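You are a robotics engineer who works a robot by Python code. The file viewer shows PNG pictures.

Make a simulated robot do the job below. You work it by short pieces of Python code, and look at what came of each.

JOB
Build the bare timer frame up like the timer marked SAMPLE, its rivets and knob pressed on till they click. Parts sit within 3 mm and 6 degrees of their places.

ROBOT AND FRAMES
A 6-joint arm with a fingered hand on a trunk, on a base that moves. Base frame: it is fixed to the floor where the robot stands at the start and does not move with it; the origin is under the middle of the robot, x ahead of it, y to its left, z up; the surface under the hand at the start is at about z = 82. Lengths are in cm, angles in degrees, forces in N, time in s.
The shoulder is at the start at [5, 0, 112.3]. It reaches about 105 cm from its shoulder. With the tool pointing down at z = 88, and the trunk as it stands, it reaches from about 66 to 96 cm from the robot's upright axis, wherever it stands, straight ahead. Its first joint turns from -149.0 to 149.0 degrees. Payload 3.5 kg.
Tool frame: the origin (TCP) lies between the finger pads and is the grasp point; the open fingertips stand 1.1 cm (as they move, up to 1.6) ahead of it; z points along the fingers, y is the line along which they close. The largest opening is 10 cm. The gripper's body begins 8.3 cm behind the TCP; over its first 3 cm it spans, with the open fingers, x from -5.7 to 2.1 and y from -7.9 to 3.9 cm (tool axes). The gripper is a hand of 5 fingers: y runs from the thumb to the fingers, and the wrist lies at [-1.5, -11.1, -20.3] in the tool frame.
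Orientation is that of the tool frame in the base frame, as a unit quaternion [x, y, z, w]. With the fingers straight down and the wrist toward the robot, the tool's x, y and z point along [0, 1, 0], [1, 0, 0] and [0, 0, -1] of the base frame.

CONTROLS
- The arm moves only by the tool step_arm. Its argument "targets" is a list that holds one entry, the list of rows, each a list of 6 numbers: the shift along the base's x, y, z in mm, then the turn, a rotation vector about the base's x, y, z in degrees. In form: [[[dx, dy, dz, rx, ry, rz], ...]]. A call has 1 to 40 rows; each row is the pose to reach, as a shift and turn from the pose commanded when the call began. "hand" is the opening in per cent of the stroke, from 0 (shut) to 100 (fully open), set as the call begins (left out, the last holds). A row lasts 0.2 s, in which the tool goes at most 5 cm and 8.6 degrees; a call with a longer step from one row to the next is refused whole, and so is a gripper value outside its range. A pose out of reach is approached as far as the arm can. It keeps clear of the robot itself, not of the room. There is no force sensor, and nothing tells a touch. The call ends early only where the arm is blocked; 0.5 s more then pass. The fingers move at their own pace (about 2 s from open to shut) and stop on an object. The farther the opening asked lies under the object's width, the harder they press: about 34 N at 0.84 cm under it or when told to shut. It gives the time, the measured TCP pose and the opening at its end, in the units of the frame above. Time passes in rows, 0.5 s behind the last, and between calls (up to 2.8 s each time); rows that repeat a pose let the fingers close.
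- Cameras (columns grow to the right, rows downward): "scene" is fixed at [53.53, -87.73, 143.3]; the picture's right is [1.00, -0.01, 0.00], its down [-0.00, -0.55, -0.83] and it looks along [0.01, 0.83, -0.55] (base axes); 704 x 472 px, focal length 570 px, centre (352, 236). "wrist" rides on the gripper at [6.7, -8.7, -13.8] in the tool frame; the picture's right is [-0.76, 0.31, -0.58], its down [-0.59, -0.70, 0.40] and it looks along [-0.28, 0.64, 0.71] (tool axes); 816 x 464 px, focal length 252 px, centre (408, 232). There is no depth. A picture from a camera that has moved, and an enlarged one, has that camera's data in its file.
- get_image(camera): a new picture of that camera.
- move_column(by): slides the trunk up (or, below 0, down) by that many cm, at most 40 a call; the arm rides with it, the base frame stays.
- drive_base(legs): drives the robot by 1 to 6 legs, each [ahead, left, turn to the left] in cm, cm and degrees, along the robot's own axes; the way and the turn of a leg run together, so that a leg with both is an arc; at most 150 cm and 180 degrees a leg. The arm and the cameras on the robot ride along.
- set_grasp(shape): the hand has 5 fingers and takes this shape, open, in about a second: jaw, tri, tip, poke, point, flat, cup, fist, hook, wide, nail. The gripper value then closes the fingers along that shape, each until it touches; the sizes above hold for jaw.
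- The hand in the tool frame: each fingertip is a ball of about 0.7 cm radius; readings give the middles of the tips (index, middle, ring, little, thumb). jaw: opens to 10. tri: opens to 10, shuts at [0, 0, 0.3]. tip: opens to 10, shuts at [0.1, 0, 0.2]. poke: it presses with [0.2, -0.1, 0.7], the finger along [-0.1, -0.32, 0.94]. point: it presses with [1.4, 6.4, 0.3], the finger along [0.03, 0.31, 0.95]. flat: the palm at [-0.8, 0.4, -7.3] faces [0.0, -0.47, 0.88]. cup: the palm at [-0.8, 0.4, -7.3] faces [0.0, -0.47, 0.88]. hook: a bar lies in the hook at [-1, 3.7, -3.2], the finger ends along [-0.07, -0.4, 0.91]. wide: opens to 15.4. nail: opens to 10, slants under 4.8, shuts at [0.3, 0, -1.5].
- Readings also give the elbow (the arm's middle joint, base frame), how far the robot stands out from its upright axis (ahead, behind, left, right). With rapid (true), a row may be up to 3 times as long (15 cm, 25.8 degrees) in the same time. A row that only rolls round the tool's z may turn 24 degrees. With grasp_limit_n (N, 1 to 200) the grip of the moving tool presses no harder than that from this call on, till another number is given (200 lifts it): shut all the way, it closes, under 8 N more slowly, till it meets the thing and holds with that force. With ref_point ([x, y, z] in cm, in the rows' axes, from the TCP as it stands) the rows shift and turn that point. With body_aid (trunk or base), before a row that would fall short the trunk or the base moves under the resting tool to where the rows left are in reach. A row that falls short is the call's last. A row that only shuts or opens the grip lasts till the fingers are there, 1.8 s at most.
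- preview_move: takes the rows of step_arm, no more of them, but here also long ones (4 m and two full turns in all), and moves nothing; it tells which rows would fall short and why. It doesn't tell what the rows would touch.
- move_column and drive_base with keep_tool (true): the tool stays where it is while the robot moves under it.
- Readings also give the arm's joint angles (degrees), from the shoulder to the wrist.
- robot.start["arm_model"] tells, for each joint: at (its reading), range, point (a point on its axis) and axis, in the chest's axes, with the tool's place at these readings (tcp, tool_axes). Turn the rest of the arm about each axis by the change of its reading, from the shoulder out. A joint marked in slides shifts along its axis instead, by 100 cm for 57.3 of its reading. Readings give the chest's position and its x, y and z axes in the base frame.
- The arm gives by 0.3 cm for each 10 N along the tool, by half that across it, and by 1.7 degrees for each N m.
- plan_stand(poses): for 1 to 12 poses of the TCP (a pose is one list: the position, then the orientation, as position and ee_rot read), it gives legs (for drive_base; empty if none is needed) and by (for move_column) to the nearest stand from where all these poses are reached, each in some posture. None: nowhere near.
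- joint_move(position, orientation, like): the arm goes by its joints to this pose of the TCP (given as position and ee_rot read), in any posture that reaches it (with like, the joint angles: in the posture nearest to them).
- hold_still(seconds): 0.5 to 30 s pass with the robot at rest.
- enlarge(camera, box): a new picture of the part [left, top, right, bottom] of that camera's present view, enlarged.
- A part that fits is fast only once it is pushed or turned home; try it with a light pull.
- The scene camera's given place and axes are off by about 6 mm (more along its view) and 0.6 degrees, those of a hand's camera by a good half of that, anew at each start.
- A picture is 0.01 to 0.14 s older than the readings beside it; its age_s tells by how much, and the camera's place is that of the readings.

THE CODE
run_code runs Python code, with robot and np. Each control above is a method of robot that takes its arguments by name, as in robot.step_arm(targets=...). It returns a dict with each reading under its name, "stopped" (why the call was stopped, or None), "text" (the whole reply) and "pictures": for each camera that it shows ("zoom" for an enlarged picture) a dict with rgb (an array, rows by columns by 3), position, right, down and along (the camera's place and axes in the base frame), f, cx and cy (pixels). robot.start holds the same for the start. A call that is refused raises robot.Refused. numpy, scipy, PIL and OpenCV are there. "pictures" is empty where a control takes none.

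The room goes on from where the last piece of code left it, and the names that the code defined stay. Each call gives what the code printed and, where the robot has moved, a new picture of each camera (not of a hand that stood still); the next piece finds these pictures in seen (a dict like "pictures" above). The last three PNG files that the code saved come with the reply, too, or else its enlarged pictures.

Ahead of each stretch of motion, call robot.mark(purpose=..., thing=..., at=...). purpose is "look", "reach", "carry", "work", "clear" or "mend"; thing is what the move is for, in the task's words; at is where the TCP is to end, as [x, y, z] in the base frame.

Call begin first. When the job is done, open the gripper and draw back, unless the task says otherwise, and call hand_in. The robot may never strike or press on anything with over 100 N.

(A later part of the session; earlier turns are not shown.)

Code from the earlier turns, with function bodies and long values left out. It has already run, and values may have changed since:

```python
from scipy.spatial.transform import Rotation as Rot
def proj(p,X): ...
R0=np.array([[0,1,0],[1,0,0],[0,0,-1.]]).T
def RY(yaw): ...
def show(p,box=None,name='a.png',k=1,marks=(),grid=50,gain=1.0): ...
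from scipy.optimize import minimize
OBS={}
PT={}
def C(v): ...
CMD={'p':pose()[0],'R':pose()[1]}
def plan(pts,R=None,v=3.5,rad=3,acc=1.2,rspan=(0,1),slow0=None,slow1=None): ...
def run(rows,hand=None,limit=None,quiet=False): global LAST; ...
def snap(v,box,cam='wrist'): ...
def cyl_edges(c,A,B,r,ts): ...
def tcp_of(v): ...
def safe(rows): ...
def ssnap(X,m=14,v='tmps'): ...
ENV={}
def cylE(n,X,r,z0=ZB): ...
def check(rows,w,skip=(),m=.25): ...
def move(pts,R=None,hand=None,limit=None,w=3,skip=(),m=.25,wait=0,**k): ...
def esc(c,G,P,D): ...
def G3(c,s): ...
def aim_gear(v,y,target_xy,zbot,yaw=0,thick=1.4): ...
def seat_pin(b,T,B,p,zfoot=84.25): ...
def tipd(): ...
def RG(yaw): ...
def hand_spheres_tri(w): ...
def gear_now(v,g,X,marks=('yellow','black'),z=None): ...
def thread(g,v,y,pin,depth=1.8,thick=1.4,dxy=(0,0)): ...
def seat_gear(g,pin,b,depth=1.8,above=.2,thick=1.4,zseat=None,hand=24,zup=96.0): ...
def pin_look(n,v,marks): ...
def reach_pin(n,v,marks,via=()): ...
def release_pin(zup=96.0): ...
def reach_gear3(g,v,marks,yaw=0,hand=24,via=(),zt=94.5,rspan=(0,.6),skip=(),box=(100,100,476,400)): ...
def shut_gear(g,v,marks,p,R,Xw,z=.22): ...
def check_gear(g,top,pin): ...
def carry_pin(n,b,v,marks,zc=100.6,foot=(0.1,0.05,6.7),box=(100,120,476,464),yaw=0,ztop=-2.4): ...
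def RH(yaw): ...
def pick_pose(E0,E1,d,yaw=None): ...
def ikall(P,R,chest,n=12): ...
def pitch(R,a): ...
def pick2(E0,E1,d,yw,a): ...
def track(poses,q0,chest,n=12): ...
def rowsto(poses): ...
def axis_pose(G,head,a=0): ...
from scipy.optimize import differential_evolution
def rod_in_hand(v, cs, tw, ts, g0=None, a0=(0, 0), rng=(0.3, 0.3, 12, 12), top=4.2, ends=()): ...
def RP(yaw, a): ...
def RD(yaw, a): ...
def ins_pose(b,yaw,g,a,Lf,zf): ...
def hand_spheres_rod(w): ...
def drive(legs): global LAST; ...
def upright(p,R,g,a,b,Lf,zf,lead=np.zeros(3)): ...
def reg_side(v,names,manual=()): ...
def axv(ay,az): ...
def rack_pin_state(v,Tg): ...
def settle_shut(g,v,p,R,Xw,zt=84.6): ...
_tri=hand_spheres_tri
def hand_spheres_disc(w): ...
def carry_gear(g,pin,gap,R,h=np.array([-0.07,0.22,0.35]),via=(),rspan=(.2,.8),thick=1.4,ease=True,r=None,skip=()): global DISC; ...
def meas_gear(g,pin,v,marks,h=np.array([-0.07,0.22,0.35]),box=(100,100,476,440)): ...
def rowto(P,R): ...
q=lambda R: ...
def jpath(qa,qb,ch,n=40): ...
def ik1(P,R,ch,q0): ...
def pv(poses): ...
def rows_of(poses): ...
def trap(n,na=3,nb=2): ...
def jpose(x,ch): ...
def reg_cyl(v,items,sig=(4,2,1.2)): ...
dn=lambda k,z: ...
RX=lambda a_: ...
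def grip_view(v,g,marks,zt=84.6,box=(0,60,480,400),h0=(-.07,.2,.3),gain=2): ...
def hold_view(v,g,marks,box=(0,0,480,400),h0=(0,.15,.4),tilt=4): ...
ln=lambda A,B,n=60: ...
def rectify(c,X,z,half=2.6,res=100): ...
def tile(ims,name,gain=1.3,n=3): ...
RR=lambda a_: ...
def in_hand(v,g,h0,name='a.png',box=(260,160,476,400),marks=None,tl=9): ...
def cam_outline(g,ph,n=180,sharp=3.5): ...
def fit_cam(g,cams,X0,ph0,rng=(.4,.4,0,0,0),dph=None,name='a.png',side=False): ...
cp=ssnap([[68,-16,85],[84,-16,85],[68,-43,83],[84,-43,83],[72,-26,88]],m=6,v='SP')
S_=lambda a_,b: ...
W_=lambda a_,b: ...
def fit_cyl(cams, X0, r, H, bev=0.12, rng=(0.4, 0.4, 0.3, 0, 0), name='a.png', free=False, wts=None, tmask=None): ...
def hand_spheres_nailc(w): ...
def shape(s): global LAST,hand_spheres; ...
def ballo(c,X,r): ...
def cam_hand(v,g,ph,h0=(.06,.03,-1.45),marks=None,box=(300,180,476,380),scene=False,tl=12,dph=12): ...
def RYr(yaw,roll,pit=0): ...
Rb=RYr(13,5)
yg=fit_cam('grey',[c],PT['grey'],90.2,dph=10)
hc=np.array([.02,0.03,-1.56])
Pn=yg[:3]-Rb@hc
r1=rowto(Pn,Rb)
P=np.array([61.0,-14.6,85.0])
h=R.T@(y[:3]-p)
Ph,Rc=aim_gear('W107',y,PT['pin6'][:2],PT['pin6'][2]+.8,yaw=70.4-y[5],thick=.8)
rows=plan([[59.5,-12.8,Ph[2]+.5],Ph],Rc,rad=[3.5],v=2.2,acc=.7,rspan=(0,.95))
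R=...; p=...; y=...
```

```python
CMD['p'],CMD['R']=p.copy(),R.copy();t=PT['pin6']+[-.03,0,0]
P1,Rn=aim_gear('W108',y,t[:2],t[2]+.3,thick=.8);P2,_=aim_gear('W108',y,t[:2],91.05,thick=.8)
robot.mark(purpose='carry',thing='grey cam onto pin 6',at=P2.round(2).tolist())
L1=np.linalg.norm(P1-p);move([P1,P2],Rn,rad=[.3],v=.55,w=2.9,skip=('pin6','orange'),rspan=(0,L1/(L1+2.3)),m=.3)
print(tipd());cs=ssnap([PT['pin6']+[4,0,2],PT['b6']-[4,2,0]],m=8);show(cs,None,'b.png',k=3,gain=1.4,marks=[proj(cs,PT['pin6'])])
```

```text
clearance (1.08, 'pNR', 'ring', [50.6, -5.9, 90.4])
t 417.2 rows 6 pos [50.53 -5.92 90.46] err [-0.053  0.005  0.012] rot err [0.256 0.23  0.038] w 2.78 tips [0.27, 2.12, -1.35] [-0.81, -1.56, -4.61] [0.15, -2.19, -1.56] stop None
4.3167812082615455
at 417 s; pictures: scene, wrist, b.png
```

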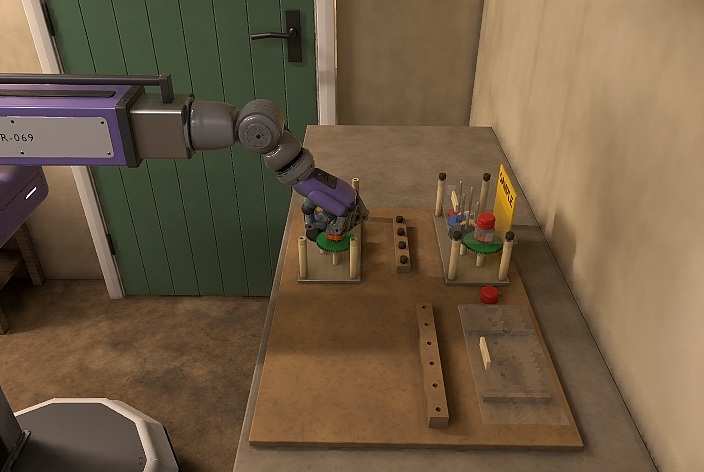

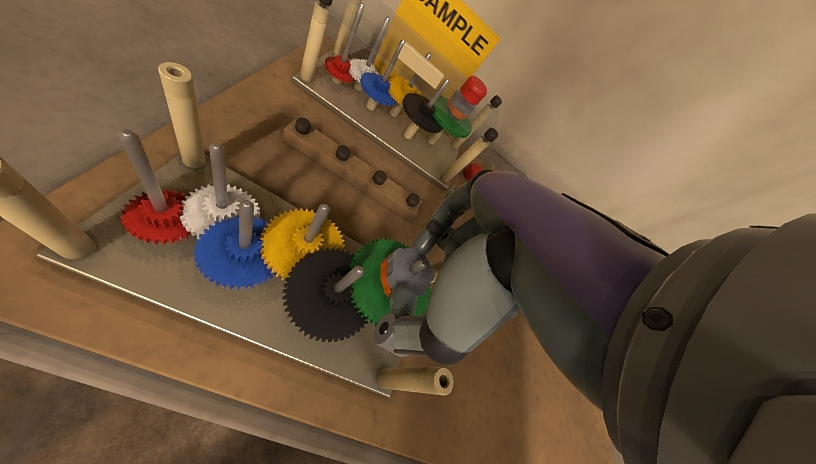

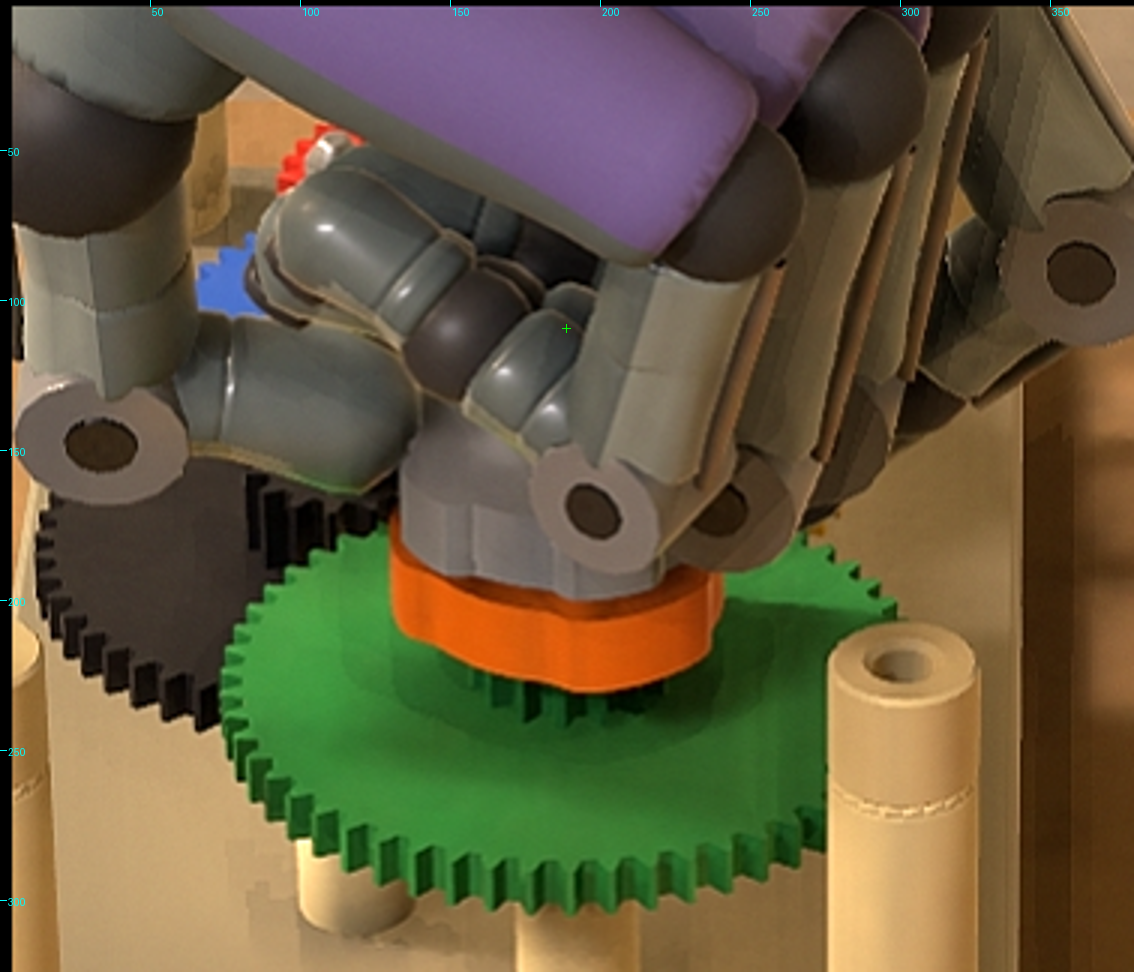

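```python
Pu=np.r_[CMD['p'][:2],95.6];robot.mark(purpose='clear',thing='grey cam',at=Pu.round(2).tolist())
move([Pu],hand=41,wait=2,w=4.1,m=.3,slow0=(1.5,.9),skip=('pin6','orange'))
PT['grey']=np.r_[PT['b6'][:2],91.62];cylE('grey',PT['grey'],1.7,90.82)
for k in [k for k in OBS if k[1] in('grey','orange')]: del OBS[k]
HT=np.array([72.206,-29.872,86.41]);Rb=RY(-1.4);hh=np.array([-.1,0,-.1]);Pp=HT-Rb@hh
robot.mark(purpose='reach',thing='top plate',at=Pp.round(2).tolist())
shape('tri')
move([[56,-13,96],np.r_[Pp[:2],92],Pp],Rb,hand=18,limit=25,rad=[3,3],w=1.8,skip=('handle',),slow1=(2,.8),rspan=(0,.6),m=.3,v=4)
snap('W109',[130,20,560,420]);c=C('W109');show(c,None,'a.png',k=.55,gain=1.5,grid=200)
cs=ssnap([PT['grey']+[4,2,3],PT['grey']-[4,2,3]],m=8);yg=fit_cam('grey',[cs],PT['grey'],70,rng=(.2,0,.4,0,0),name='c.png')
cs=ssnap([HT+[6,2,4],HT-[6,4,2.5]],m=8,v='S109');show(cs,None,'b.png',k=2.2,gain=1.4)
```

```text
clearance (1.08, 'pNR', 'ring', [50.6, -5.9, 90.4])
t 419.8 rows 7 pos [50.64 -5.93 95.59] err [ 0.057 -0.005 -0.01 ] rot err [0.178 0.315 0.041] w 4.1 tips [0.1, 2.77, -1.43] [-0.86, -1.17, -3.17] [0.05, -2.81, -1.44] stop None
420.7 [50.64, -5.92, 95.56] [[0.76, 5.42, -0.04], [-0.91, 5.09, 0.44], [-2.39, -1.58, -4.14], [-3.31, -1.63, -4.89], [0.19, -5.69, 0.29]] None
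clearance (0.38, 'plate', 'thumb', [72.2, -29.8, 86.3])
t 424.0 rows 14 pos [ 72.23 -29.97  86.23] err [ 0.022 -0.198 -0.08 ] rot err [0.086 0.404 0.103] w 1.72 tips [0.92, 1.59, 0.4] [-0.92, 1.65, 0.42] [0.02, -1.68, 0.36] stop None
grey top [50.709 -5.944 91.367] tilt [ 0. -0.] phase 105.1
at 424 s; pictures: scene, wrist, a.png, c.png, b.png
```

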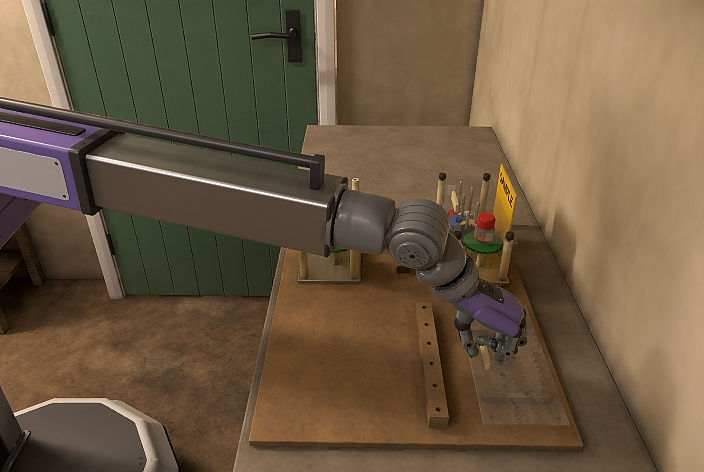

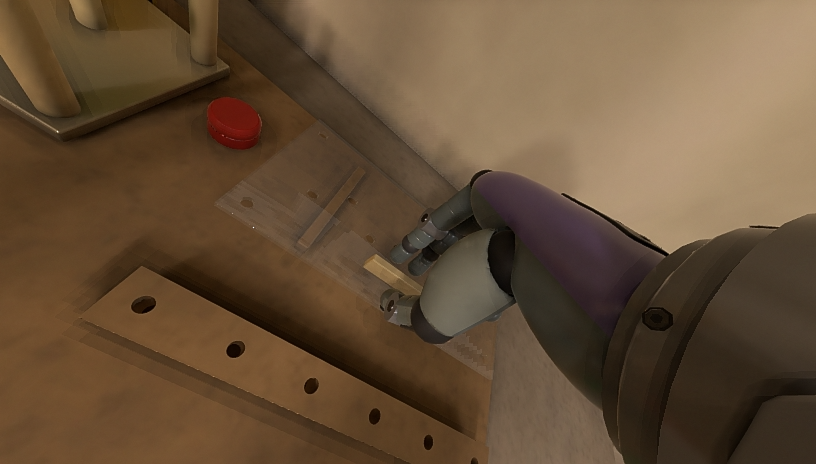

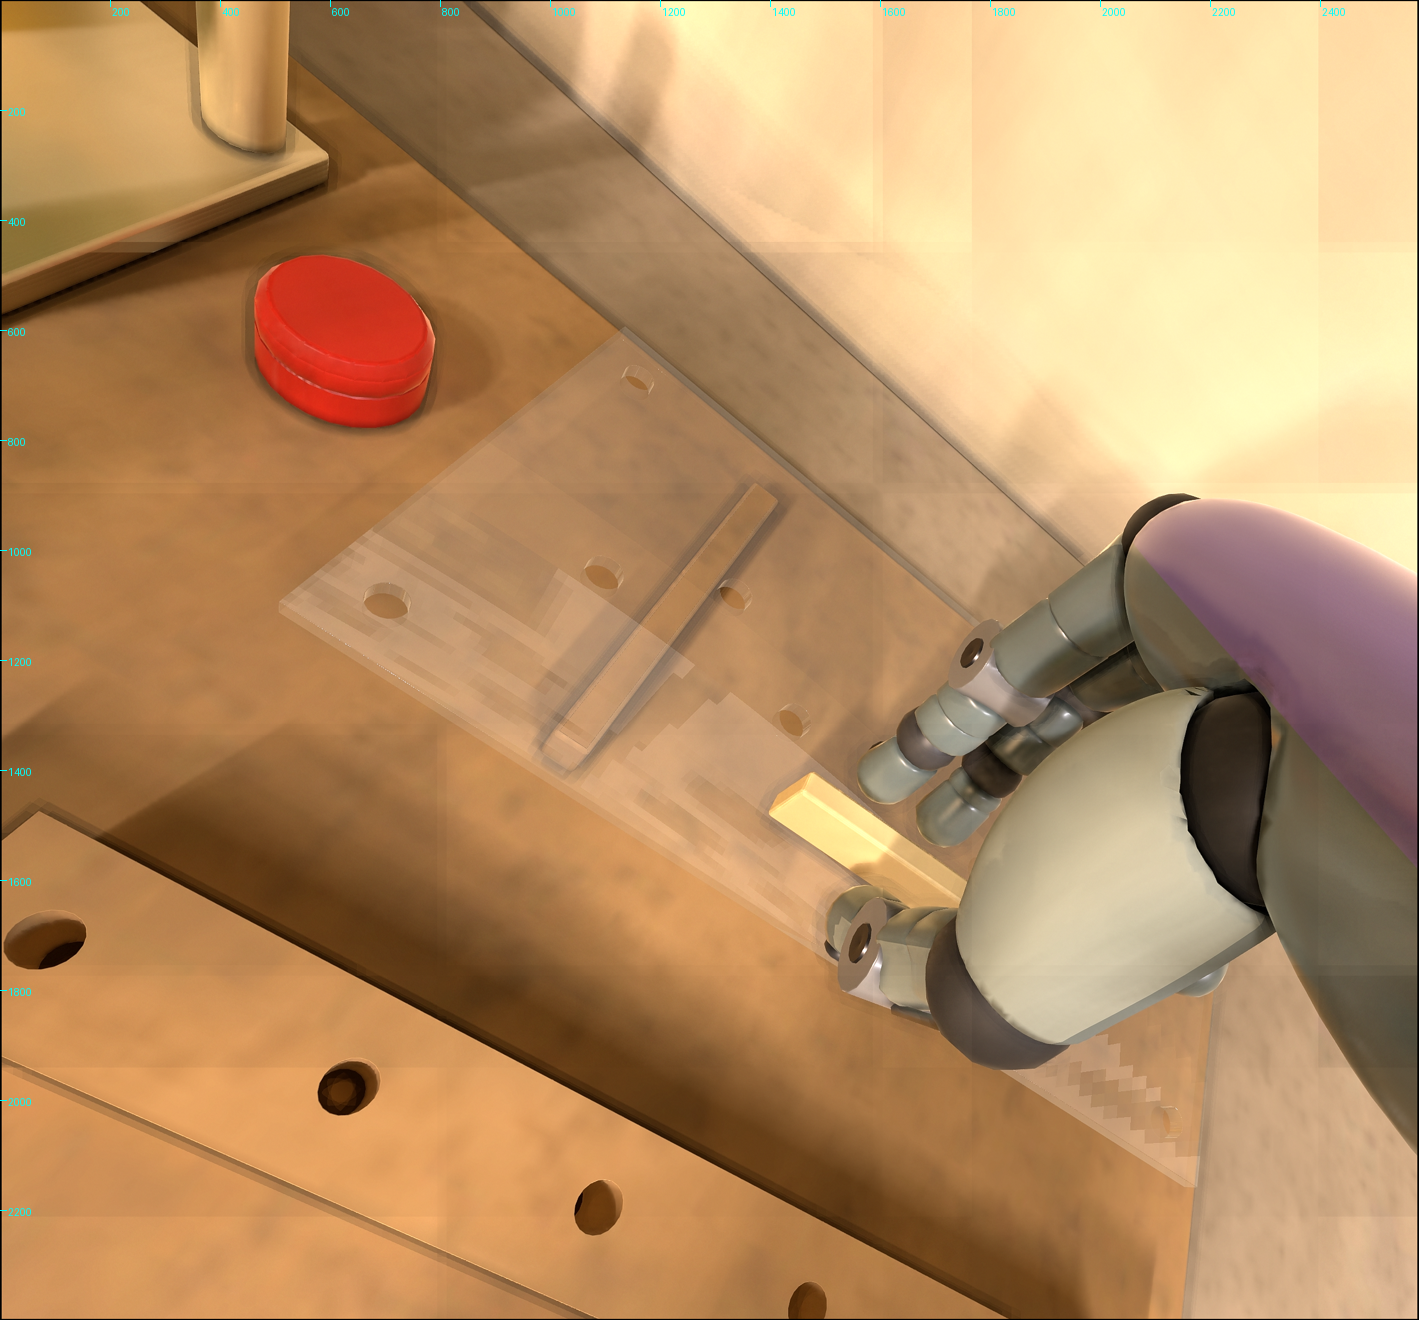

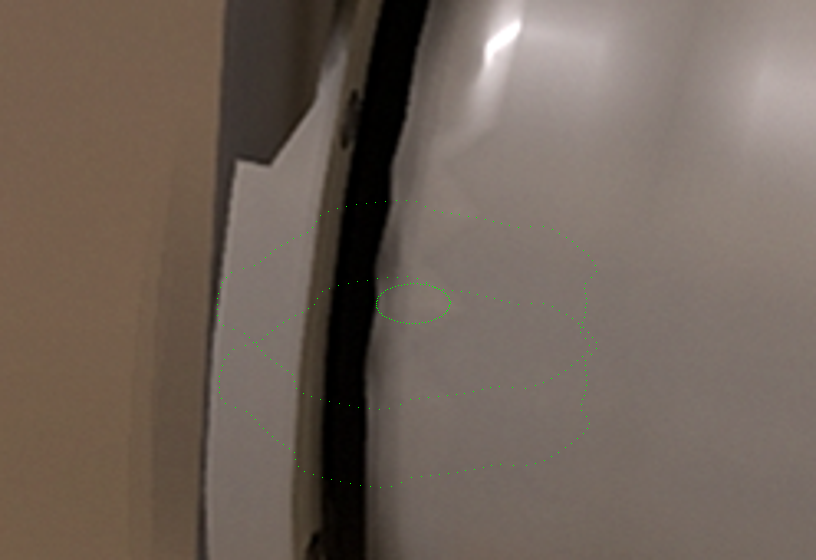

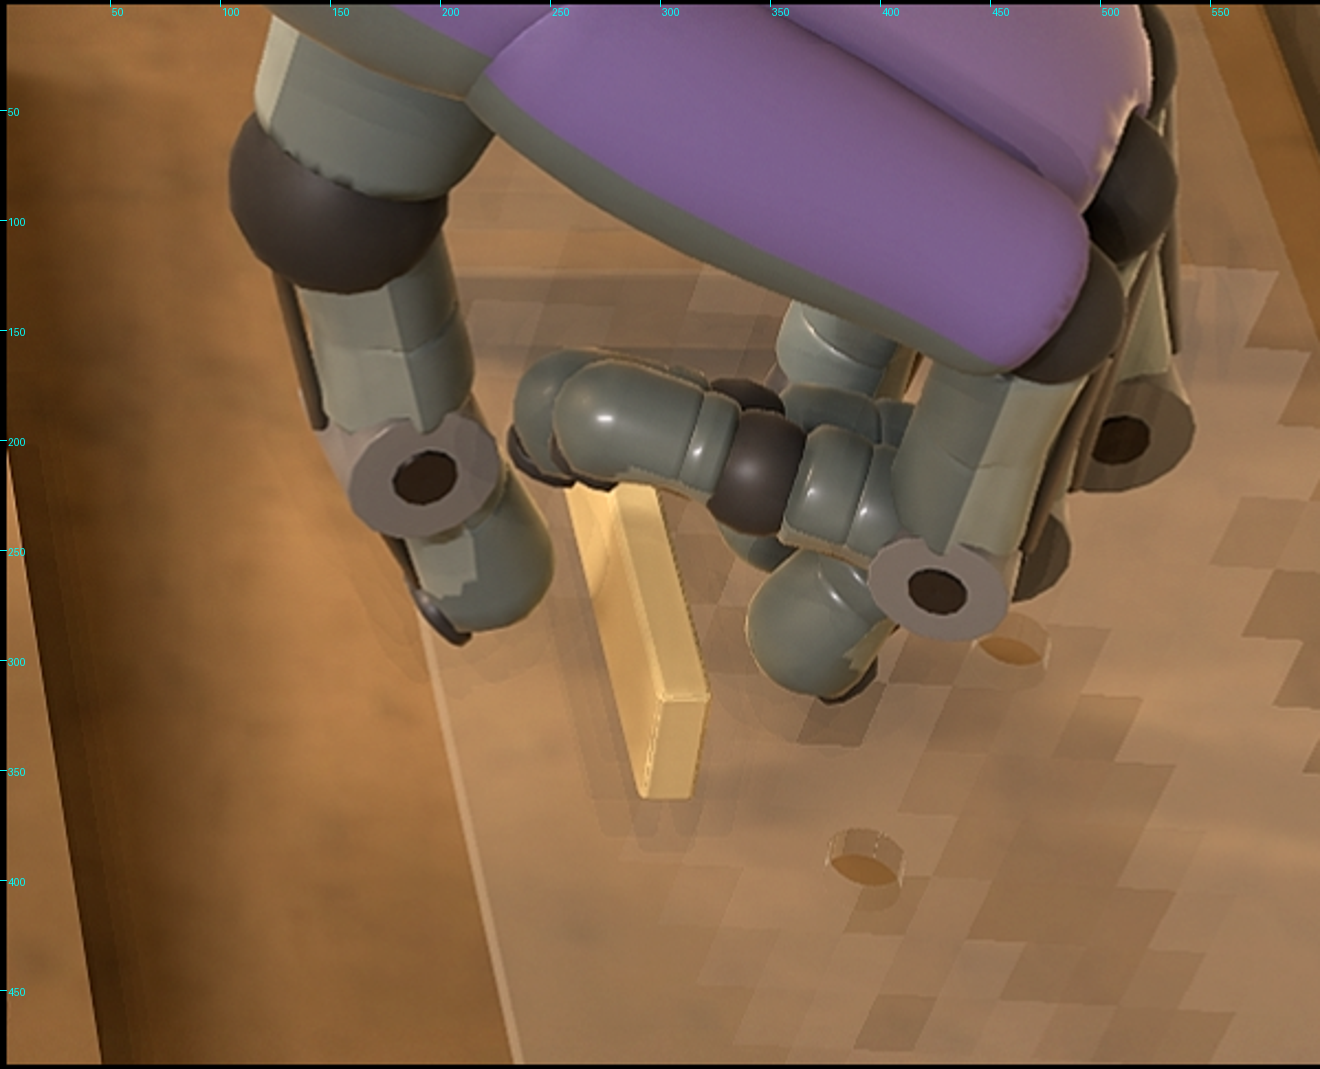

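```python
PC=np.mean([PT[k] for k in('pNL','pNR','pFL','pFR')],0)
d_=(PT['pFL']+PT['pFR']-PT['pNL']-PT['pNR']);FYAW=np.degrees(np.arctan2(-d_[0],d_[1]));RF=Rot.from_euler('z',FYAW,degrees=True).as_matrix()
HOLES={k:(RF.T@(PT[k]-PC))[:2] for k in('pNL','pNR','pFL','pFR','b1','b2','b3','b4','b5','b6')};print(PC,FYAW,{k:v.round(2).tolist() for k,v in HOLES.items()})
PD=dict(a=5.4,b=11.6,t=.4,rh=.47,hx=-3.3,hw=.3,hl=2.5,hh=1.6)
def seg(A,B,n):
    A=np.array(A,float);B=np.array(B,float);return A+(B-A)*np.linspace(.02,.98,n)[:,None],np.tile((B-A)/np.linalg.norm(B-A),(n,1))
def plate_parts(d=None):
    d=d or PD;a,b=d['a'],d['b'];out=[]
    cs_=[(-a,-b),(a,-b),(a,b),(-a,b)]
    for i in range(4):
        A,B=cs_[i],cs_[(i+1)%4];n=60 if i%2 else 30;nrm=np.array([[0,-1],[1,0],[0,1],[-1,0]][i])
        out.append(seg(A+(0,),B+(0,),n)+(None,1));out.append(seg(A+(-d['t'],),B+(-d['t'],),n)+(np.r_[nrm,0],1))
    th=np.linspace(0,2*np.pi,24,endpoint=False)
    for k,h_ in HOLES.items(): out.append((np.c_[h_[0]+d['rh']*np.cos(th),h_[1]+d['rh']*np.sin(th),0*th],np.c_[-np.sin(th),np.cos(th),0*th],None,.6))
    return out
def plate_R(y): return Rot.from_rotvec(np.radians([y[3],y[4],0])).as_matrix()@Rot.from_euler('z',y[5],degrees=True).as_matrix()
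def hand_mask(c,P):
    # True where the line of sight to P misses the hand
    if 'tcp' not in c: return np.ones(len(P),bool)
    p_,R_=c['tcp'];S,_=_tri(.8);X=p_+S[:,:3]@R_.T;o=np.array(c['position']);d=P-o;L=np.linalg.norm(d,axis=1);d=d/L[:,None]
    k=np.linalg.norm(X-o,axis=1)>S[:,3]+1.5;X=X[k];rr=S[k,3]*1.15;t=(X-o)@d.T;dist=np.sqrt(np.maximum(((X-o)**2).sum(1)[:,None]-t*t,0))
    return ~((dist<rr[:,None])&(t<L[None])&(t>0)).any(0)
def fit_plate(cams,y0,rng=(.4,.4,.4,2,4,1.5),sig=(3.5,2,1.2),name='a.png',hgt=640,de=True,d=None):
    y0=np.array(y0,float);parts=plate_parts(d);R0_=plate_R(y0);data=[]
    for c in cams:
        P=[];D=[];W=[]
        for P_,D_,nrm,w in parts:
            Pw=P_@R0_.T+y0[:3];k=hand_mask(c,Pw);u=proj(c,Pw);k&=(u[:,0]>12)&(u[:,1]>12)&(u[:,0]<c['rgb'].shape[1]-12)&(u[:,1]<c['rgb'].shape[0]-12)
            if nrm is not None: k&=((c['position']-Pw)@(R0_@nrm))>0
            P.append(P_[k]);D.append(D_[k]);W.append(np.full(k.sum(),w))
        data.append((np.vstack(P),np.vstack(D),np.concatenate(W)))
    def sc(x,Gs):
        y=y0+x;Rm=plate_R(y);return -sum((np.minimum(esc(c,G,P@Rm.T+y[:3],D@Rm.T),1.6)*W).sum() for c,G,(P,D,W) in zip(cams,Gs,data))
    x=np.zeros(6);st=np.array([.03,.03,.03,.15,.3,.15])*(np.array(rng)>0)+1e-9
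    for i,s in enumerate(sig):
        Gs=[G3(c,s if c['cam']=='wrist' else s*.7) for c in cams]
        if i==0 and de: x=differential_evolution(sc,[(-r_-1e-6,r_+1e-6) for r_ in rng],args=(Gs,),seed=2,tol=1e-3,popsize=25,maxiter=200,polish=False,recombination=.9).x
        r=minimize(sc,x,args=(Gs,),method='Nelder-Mead',options=dict(initial_simplex=np.vstack([x,x+np.diag(st)]),maxfev=700,xatol=2e-3,fatol=1e-2));x=r.x
    y=y0+x;Rm=plate_R(y);print('plate',y.round(3),'score',round(-r.fun,1))
    if name:
        for c,(P,D,W),nm in zip(cams,data,(name,'b.png')):
            u=proj(c,P@Rm.T+y[:3]);bx=np.r_[u.min(0)-25,u.max(0)+25];show(c,bx,nm,k=min(2.2,1500/(bx[2]-bx[0]),1300/(bx[3]-bx[1])),gain=1.4,grid=0,marks=[u])
    return y
c1=dict(C('W75'));c1.pop('tcp',None);c2=dict(cp);c2.pop('tcp',None)
yp=fit_plate([c1,c2],[75.505,-29.93,84.83,0,0,-1.35],rng=(.2,.2,.15,0,0,.6))
```

```text
[49.783  0.708 91.874] -1.4938855342179238 {'pNL': [-4.3, -10.49], 'pNR': [4.3, -10.48], 'pFL': [-4.31, 10.47], 'pFR': [4.31, 10.5], 'b1': [-0.98, 8.07], 'b2': [0.73, 5.61], 'b3': [-1.17, 2.92], 'b4': [0.91, 0.01], 'b5': [-1.34, -3.21], 'b6': [1.07, -6.63]}
plate [ 75.506 -29.942  84.787  -0.     -0.     -1.338] score 977.8
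at 424 s; pictures: a.png, b.png
```

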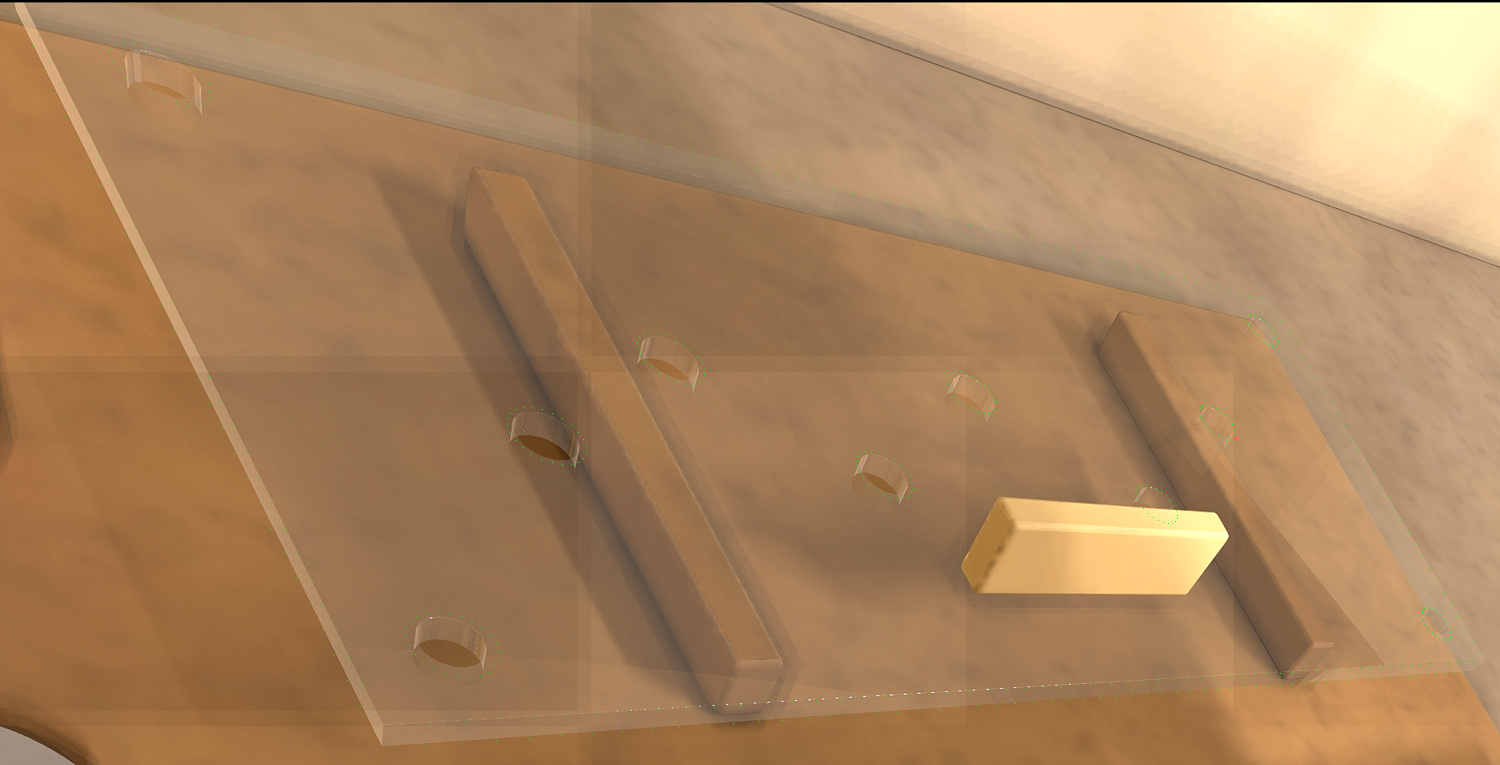

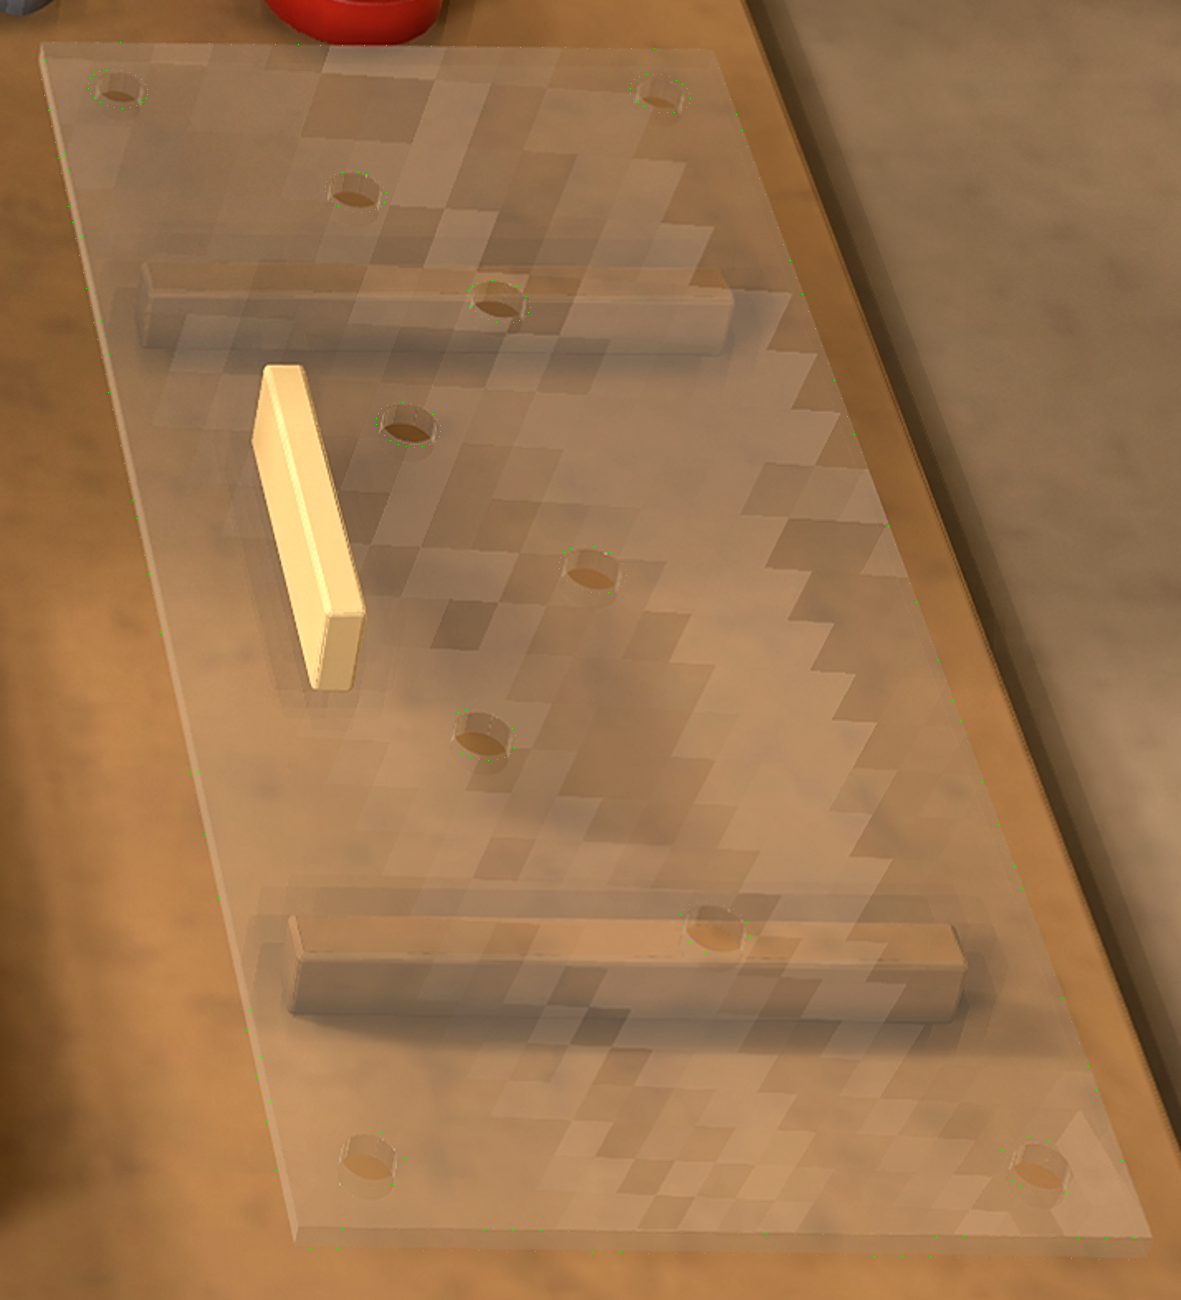

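```python
Gs=[G3(c1,1.3),G3(c2,.9)]
def scd(x):
    d=dict(PD,a=x[0],b=x[1],t=x[2],rh=x[3]);y=yp+np.r_[x[4:7],0,0,x[7]];Rm=plate_R(y);s=0
    for c,G in zip((c1,c2),Gs):
        for P_,D_,nrm,w in plate_parts(d):
            Pw=P_@Rm.T+y[:3]
            if nrm is not None and (c['position']-Pw[0])@(Rm@nrm)<0: continue
            s+=w*np.minimum(esc(c,G,Pw,D_@Rm.T),1.6).sum()
    return -s
r=differential_evolution(scd,[(5.3,5.5),(11.5,11.7),(.25,.45),(.35,.5),(-.08,.08),(-.08,.08),(-.1,.1),(-.3,.3)],seed=1,popsize=12,maxiter=80,polish=False);print(r.x,r.fun)
PD.update(a=r.x[0],b=r.x[1],t=r.x[2],rh=r.x[3]);yp=yp+np.r_[r.x[4:7],0,0,r.x[7]]
c=C('W109');y1=fit_plate([c],yp,rng=(.3,.3,.3,.6,.6,.6));p,R=tcp_of('W109')
print('handle top in tool',R.T@(y1[:3]+plate_R(y1)@[-3.3,0,1.6]-p))
```

```text
[ 5.398 11.604  0.379  0.383 -0.007 -0.008  0.02   0.077] -1149.2789034811565
plate [ 75.549 -29.826  84.8    -0.772  -0.79   -1.616] score 325.7
handle top in tool [0.022 0.039 0.017]
at 424 s; pictures: a.png
```

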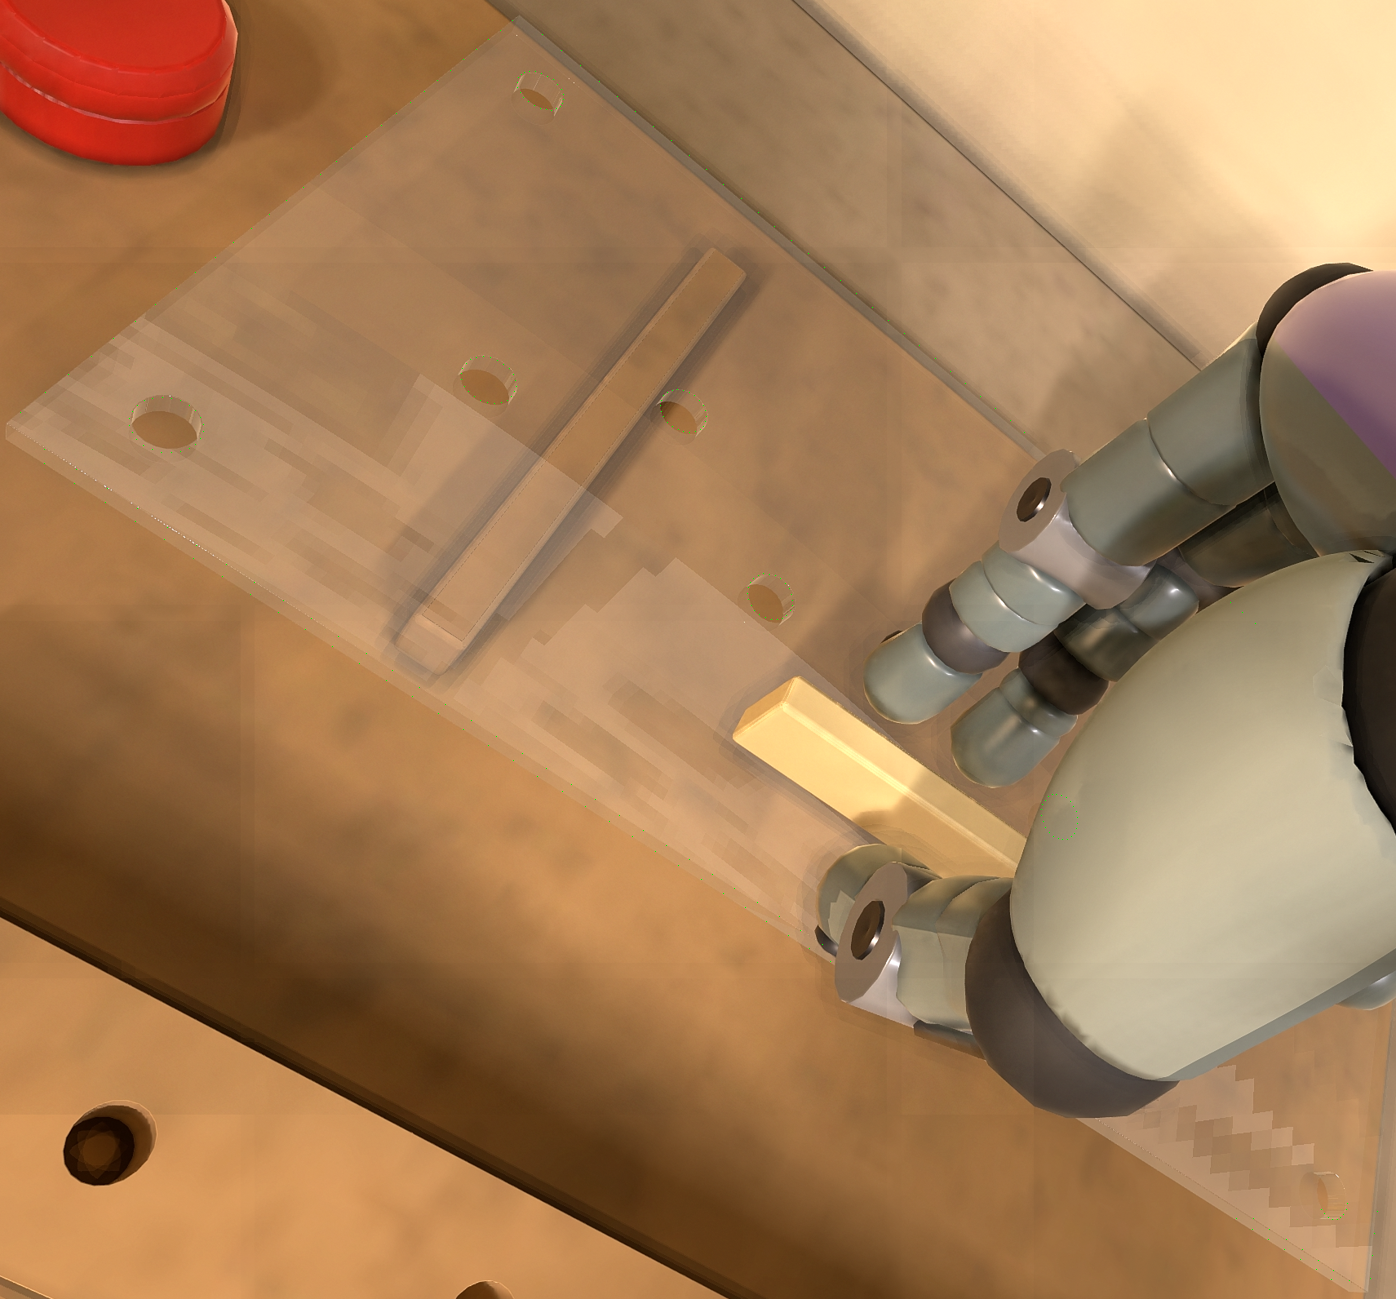

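```python
CMD['p'],CMD['R']=p.copy(),R.copy()
r1=rowto(p+R@np.array([.13,-.02,.22]),R);print(r1)
robot.mark(purpose='reach',thing='top plate',at=(p-[0,0,.22]).round(2).tolist())
run([r1]);run(np.zeros((4,6)),hand=0,limit=25)
robot.mark(purpose='carry',thing='top plate onto the posts',at=(CMD['p']+[0,0,1.5]).round(2).tolist())
run([[0,0,1.5,0,0,0],[0,0,5,0,0,0],[0,0,10,0,0,0],[0,0,15,0,0,0]])
def plate_views(v,y0,box=(100,40,560,440)):
    snap(v,list(box));Rm=plate_R(y0);cs=ssnap(np.array([[a_,b,z] for a_ in(-6.5,6.5) for b in(-12.5,12.5) for z in(-1.5,1.5)])@Rm.T+y0[:3],m=4,v='S'+v[1:]);return cs
y0=yp+[0,0,1.4,0,0,0];cs=plate_views('W110',y0);p,R=tcp_of('W110')
y=fit_plate([C('W110'),cs],y0+[0,0,-.2,0,3,0],rng=(.5,.4,.7,3,7,3))
```

```text
[-0.186  1.305 -2.198  0.     0.     0.   ]
t 424.4 rows 1 pos [ 72.31 -29.94  86.03] err [ 0.139 -0.338 -0.121] rot err [ 0.066 -0.054  0.093] w 1.72 tips [0.92, 1.59, 0.4] [-0.92, 1.65, 0.42] [0.02, -1.68, 0.36] stop None
t 426.6 rows 4 pos [ 72.31 -29.95  86.02] err [ 0.139 -0.348 -0.131] rot err [-0.098 -0.214 -0.069] w 0.02 tips [1.1, 0.71, 0.28] [-0.82, 0.73, 0.36] [0.13, -0.8, 0.34] stop None
t 427.9 rows 4 pos [ 72.18 -29.75  87.59] err [ 0.009 -0.148 -0.061] rot err [-0.014  0.028  0.093] w 0.02 tips [0.88, 0.66, 0.12] [-0.82, 0.73, 0.36] [0.09, -0.71, 0.2] stop None
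plate [ 75.535 -29.812  86.094   0.767   2.302  -0.558] score 537.4
at 428 s; pictures: scene, wrist, a.png, b.png
```

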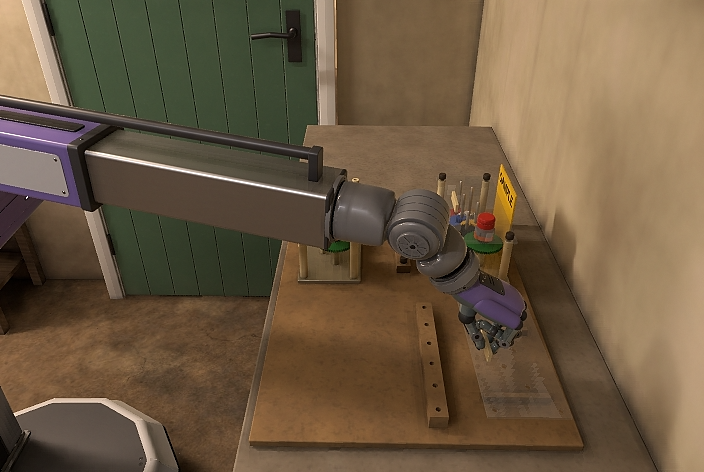

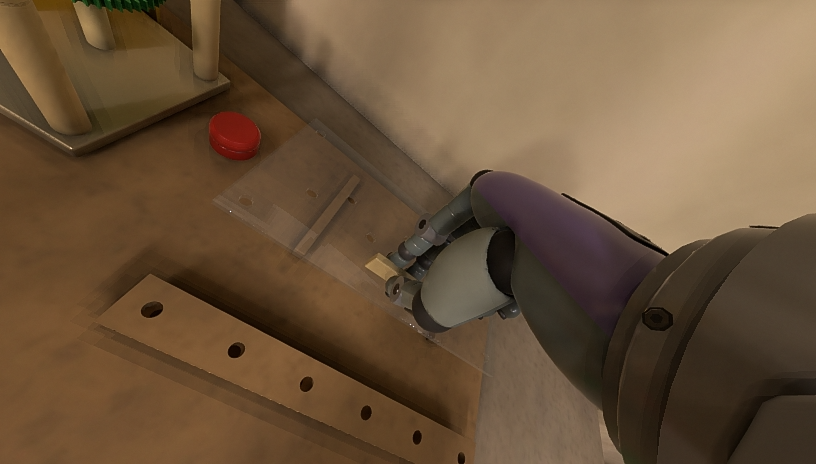

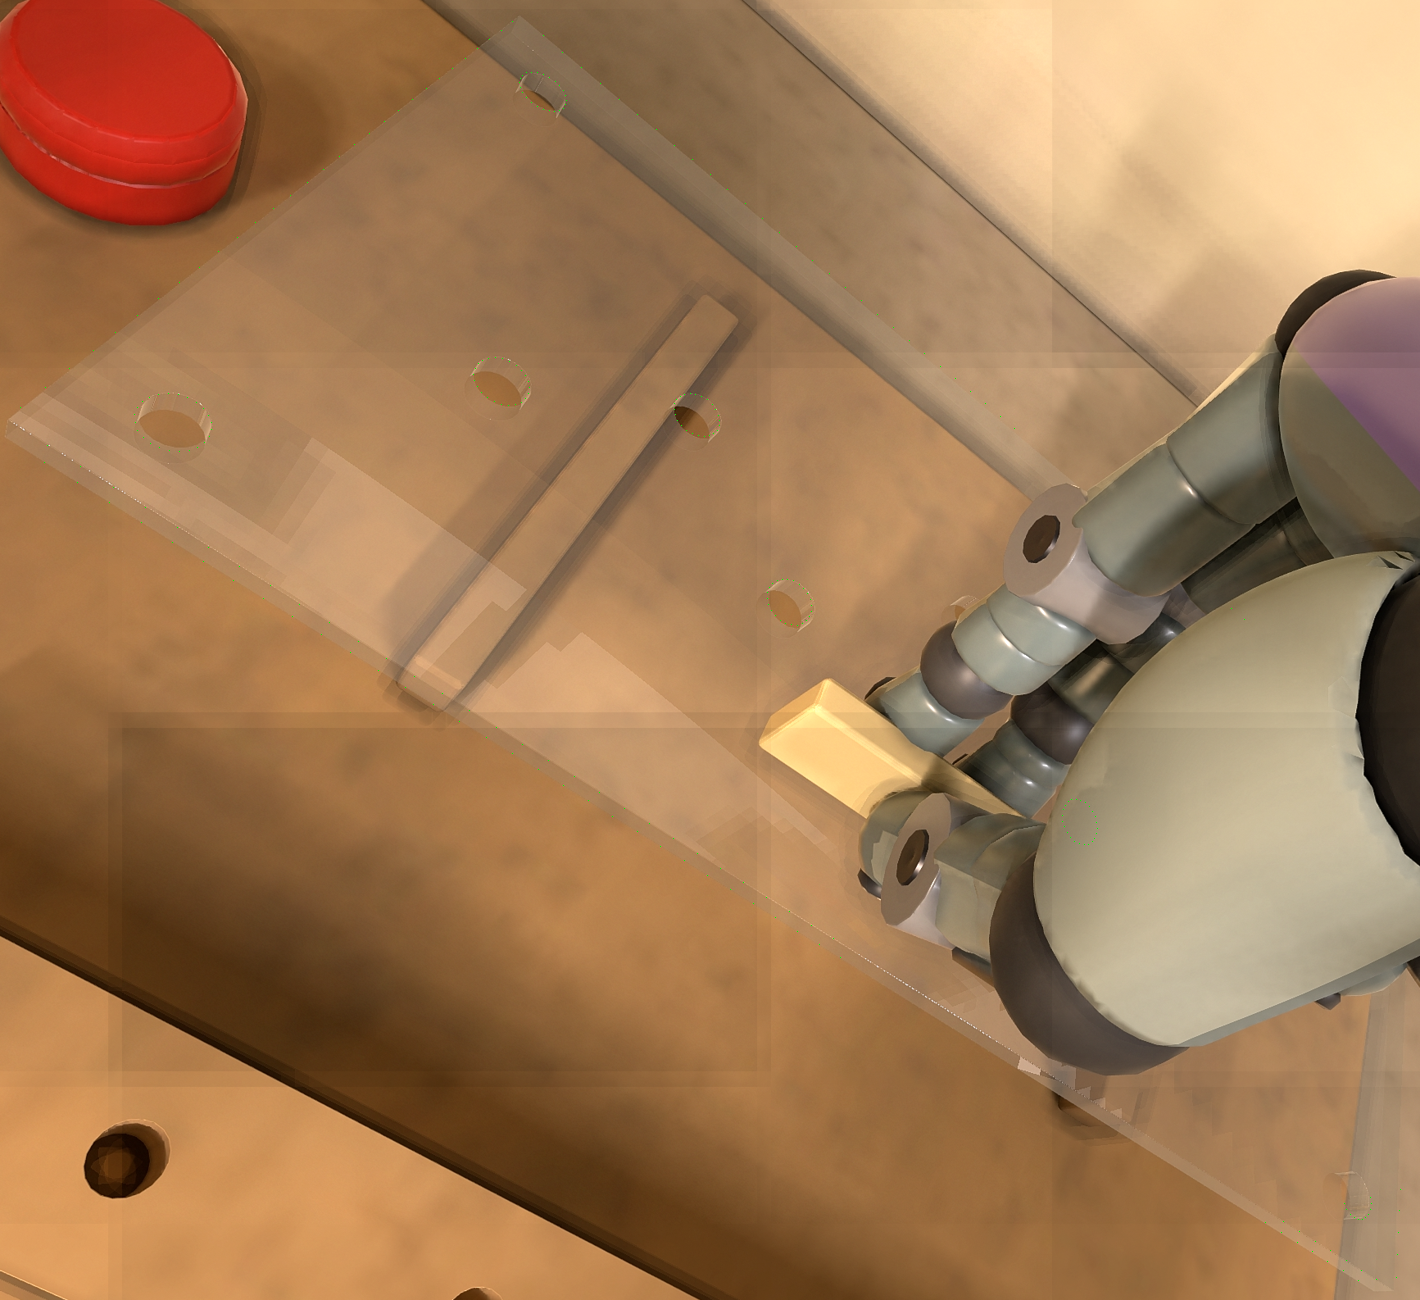

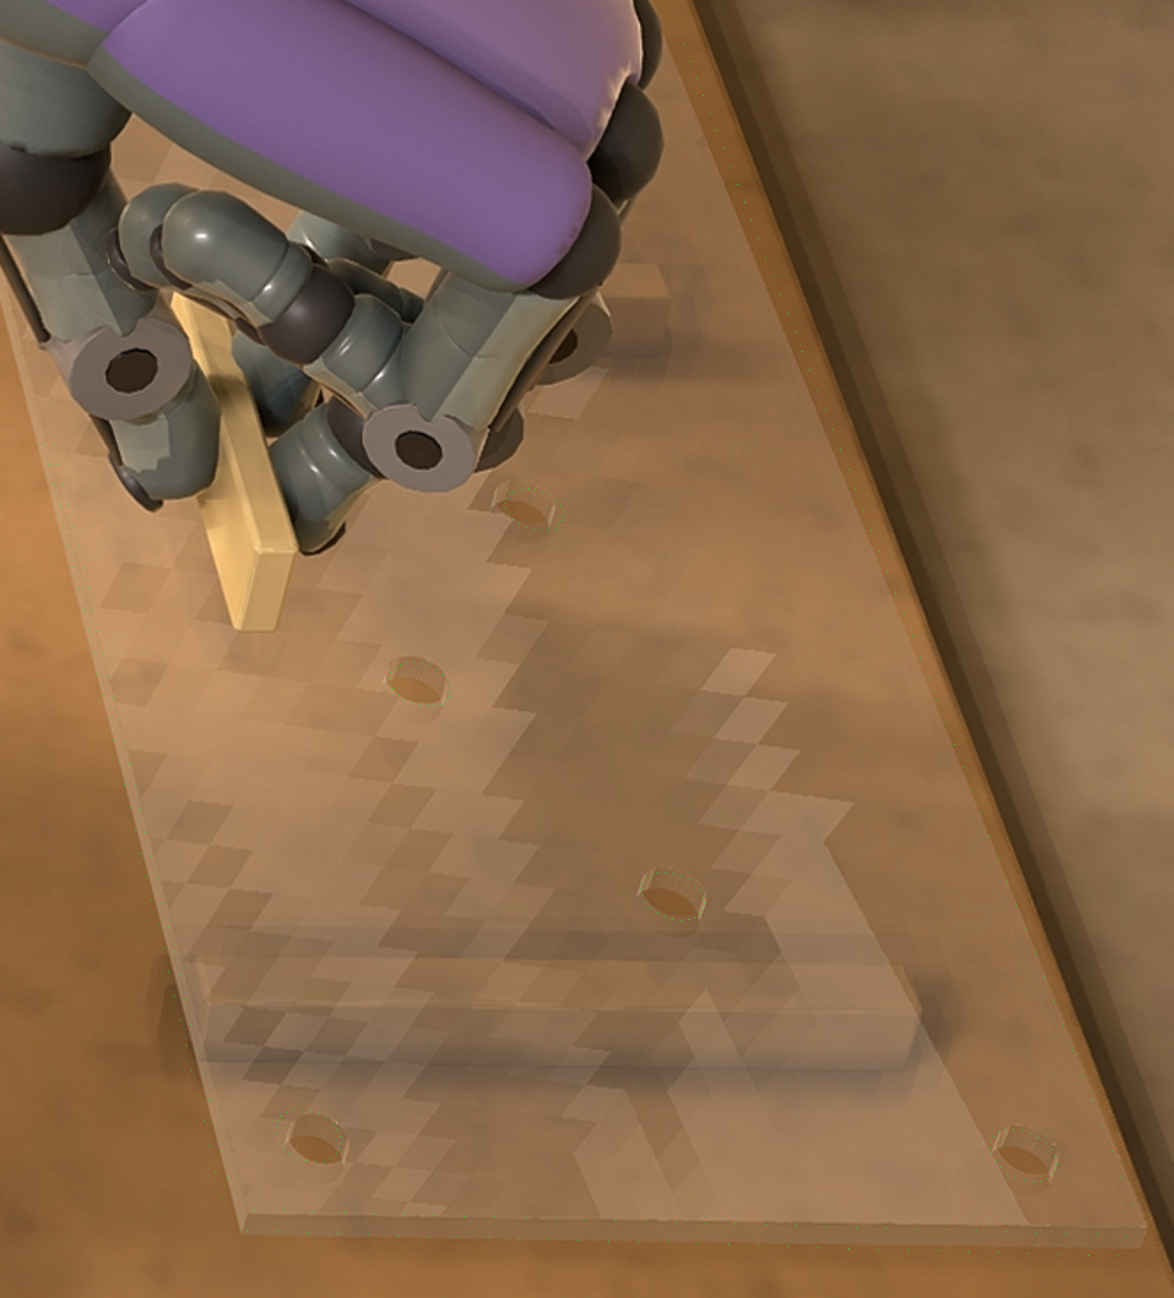

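```python
EXTRA=None
def hand_spheres_x(w):
    S,lab=hand_spheres_disc(w)
    if EXTRA is None: return S,lab
    return np.vstack([S,EXTRA]),lab+['part']*len(EXTRA)
hand_spheres=hand_spheres_x
def plate_in_tool(y,p,R): return R.T@(y[:3]-p),R.T@plate_R(y)
def plate_pose(hp,Rp,ztop,dxy=(0,0),dyaw=0):
    Rw=Rot.from_euler('z',FYAW+dyaw,degrees=True).as_matrix();Rn=Rw@Rp.T;return np.r_[PC[:2]+dxy,ztop]-Rn@hp,Rn
hp,Rp=plate_in_tool(y,p,R);print(hp,np.degrees(Rot.from_matrix(R0@Rp).as_rotvec()))
gx,gy=np.meshgrid(np.linspace(-5.2,5.2,18),np.linspace(-11.4,11.4,39));EXTRA=np.c_[np.c_[gx.ravel(),gy.ravel(),np.full(gx.size,-.2)]@Rp.T+hp,np.full(gx.size,.25)]
ENV.pop('plate',None);ENV.pop('handle',None);ENV['bars']=('b',np.array([70.5,-38,83.2]),np.array([80.5,-22,84.45]))
CMD['p'],CMD['R']=p.copy(),R.copy()
Ph,Rc=plate_pose(hp,Rp,93.07+1.3+.4)
rows=plan([[71,-29.8,92],[57.5,-26.5,Ph[2]+.5],Ph],Rc,rad=[3,6],v=3,acc=.6,rspan=(0,.6));print(len(rows));check(rows,.6,('board','table'),.8);safe(rows);EXTRA=None
robot.mark(purpose='carry',thing='top plate onto the posts',at=Ph.round(2).tolist())
run(rows);print(tipd())
y0=np.r_[PC[:2],94.77,0,0,FYAW];cs=plate_views('W111',y0,box=(100,40,560,440));show(C('W111'),None,'a.png',k=.55,gain=1.3,grid=200);show(cs,None,'b.png',k=2.2,gain=1.3)
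```

```text
[0.055 3.33  1.441] [0.718 1.858 0.948]
20
clearance (0.89, 'bars', 'part', [72.2, -29.8, 87.6])
t 432.4 rows 20 pos [46.33  0.85 96.08] err [-0.079  0.037 -0.022] rot err [-0.077 -0.093  0.414] w 0.2 tips [0.72, 0.85, 0.18] [-0.82, 0.73, 0.36] [0.09, -0.71, 0.2] stop None
1.6825278600962303
at 432 s; pictures: scene, wrist, a.png, b.png
```

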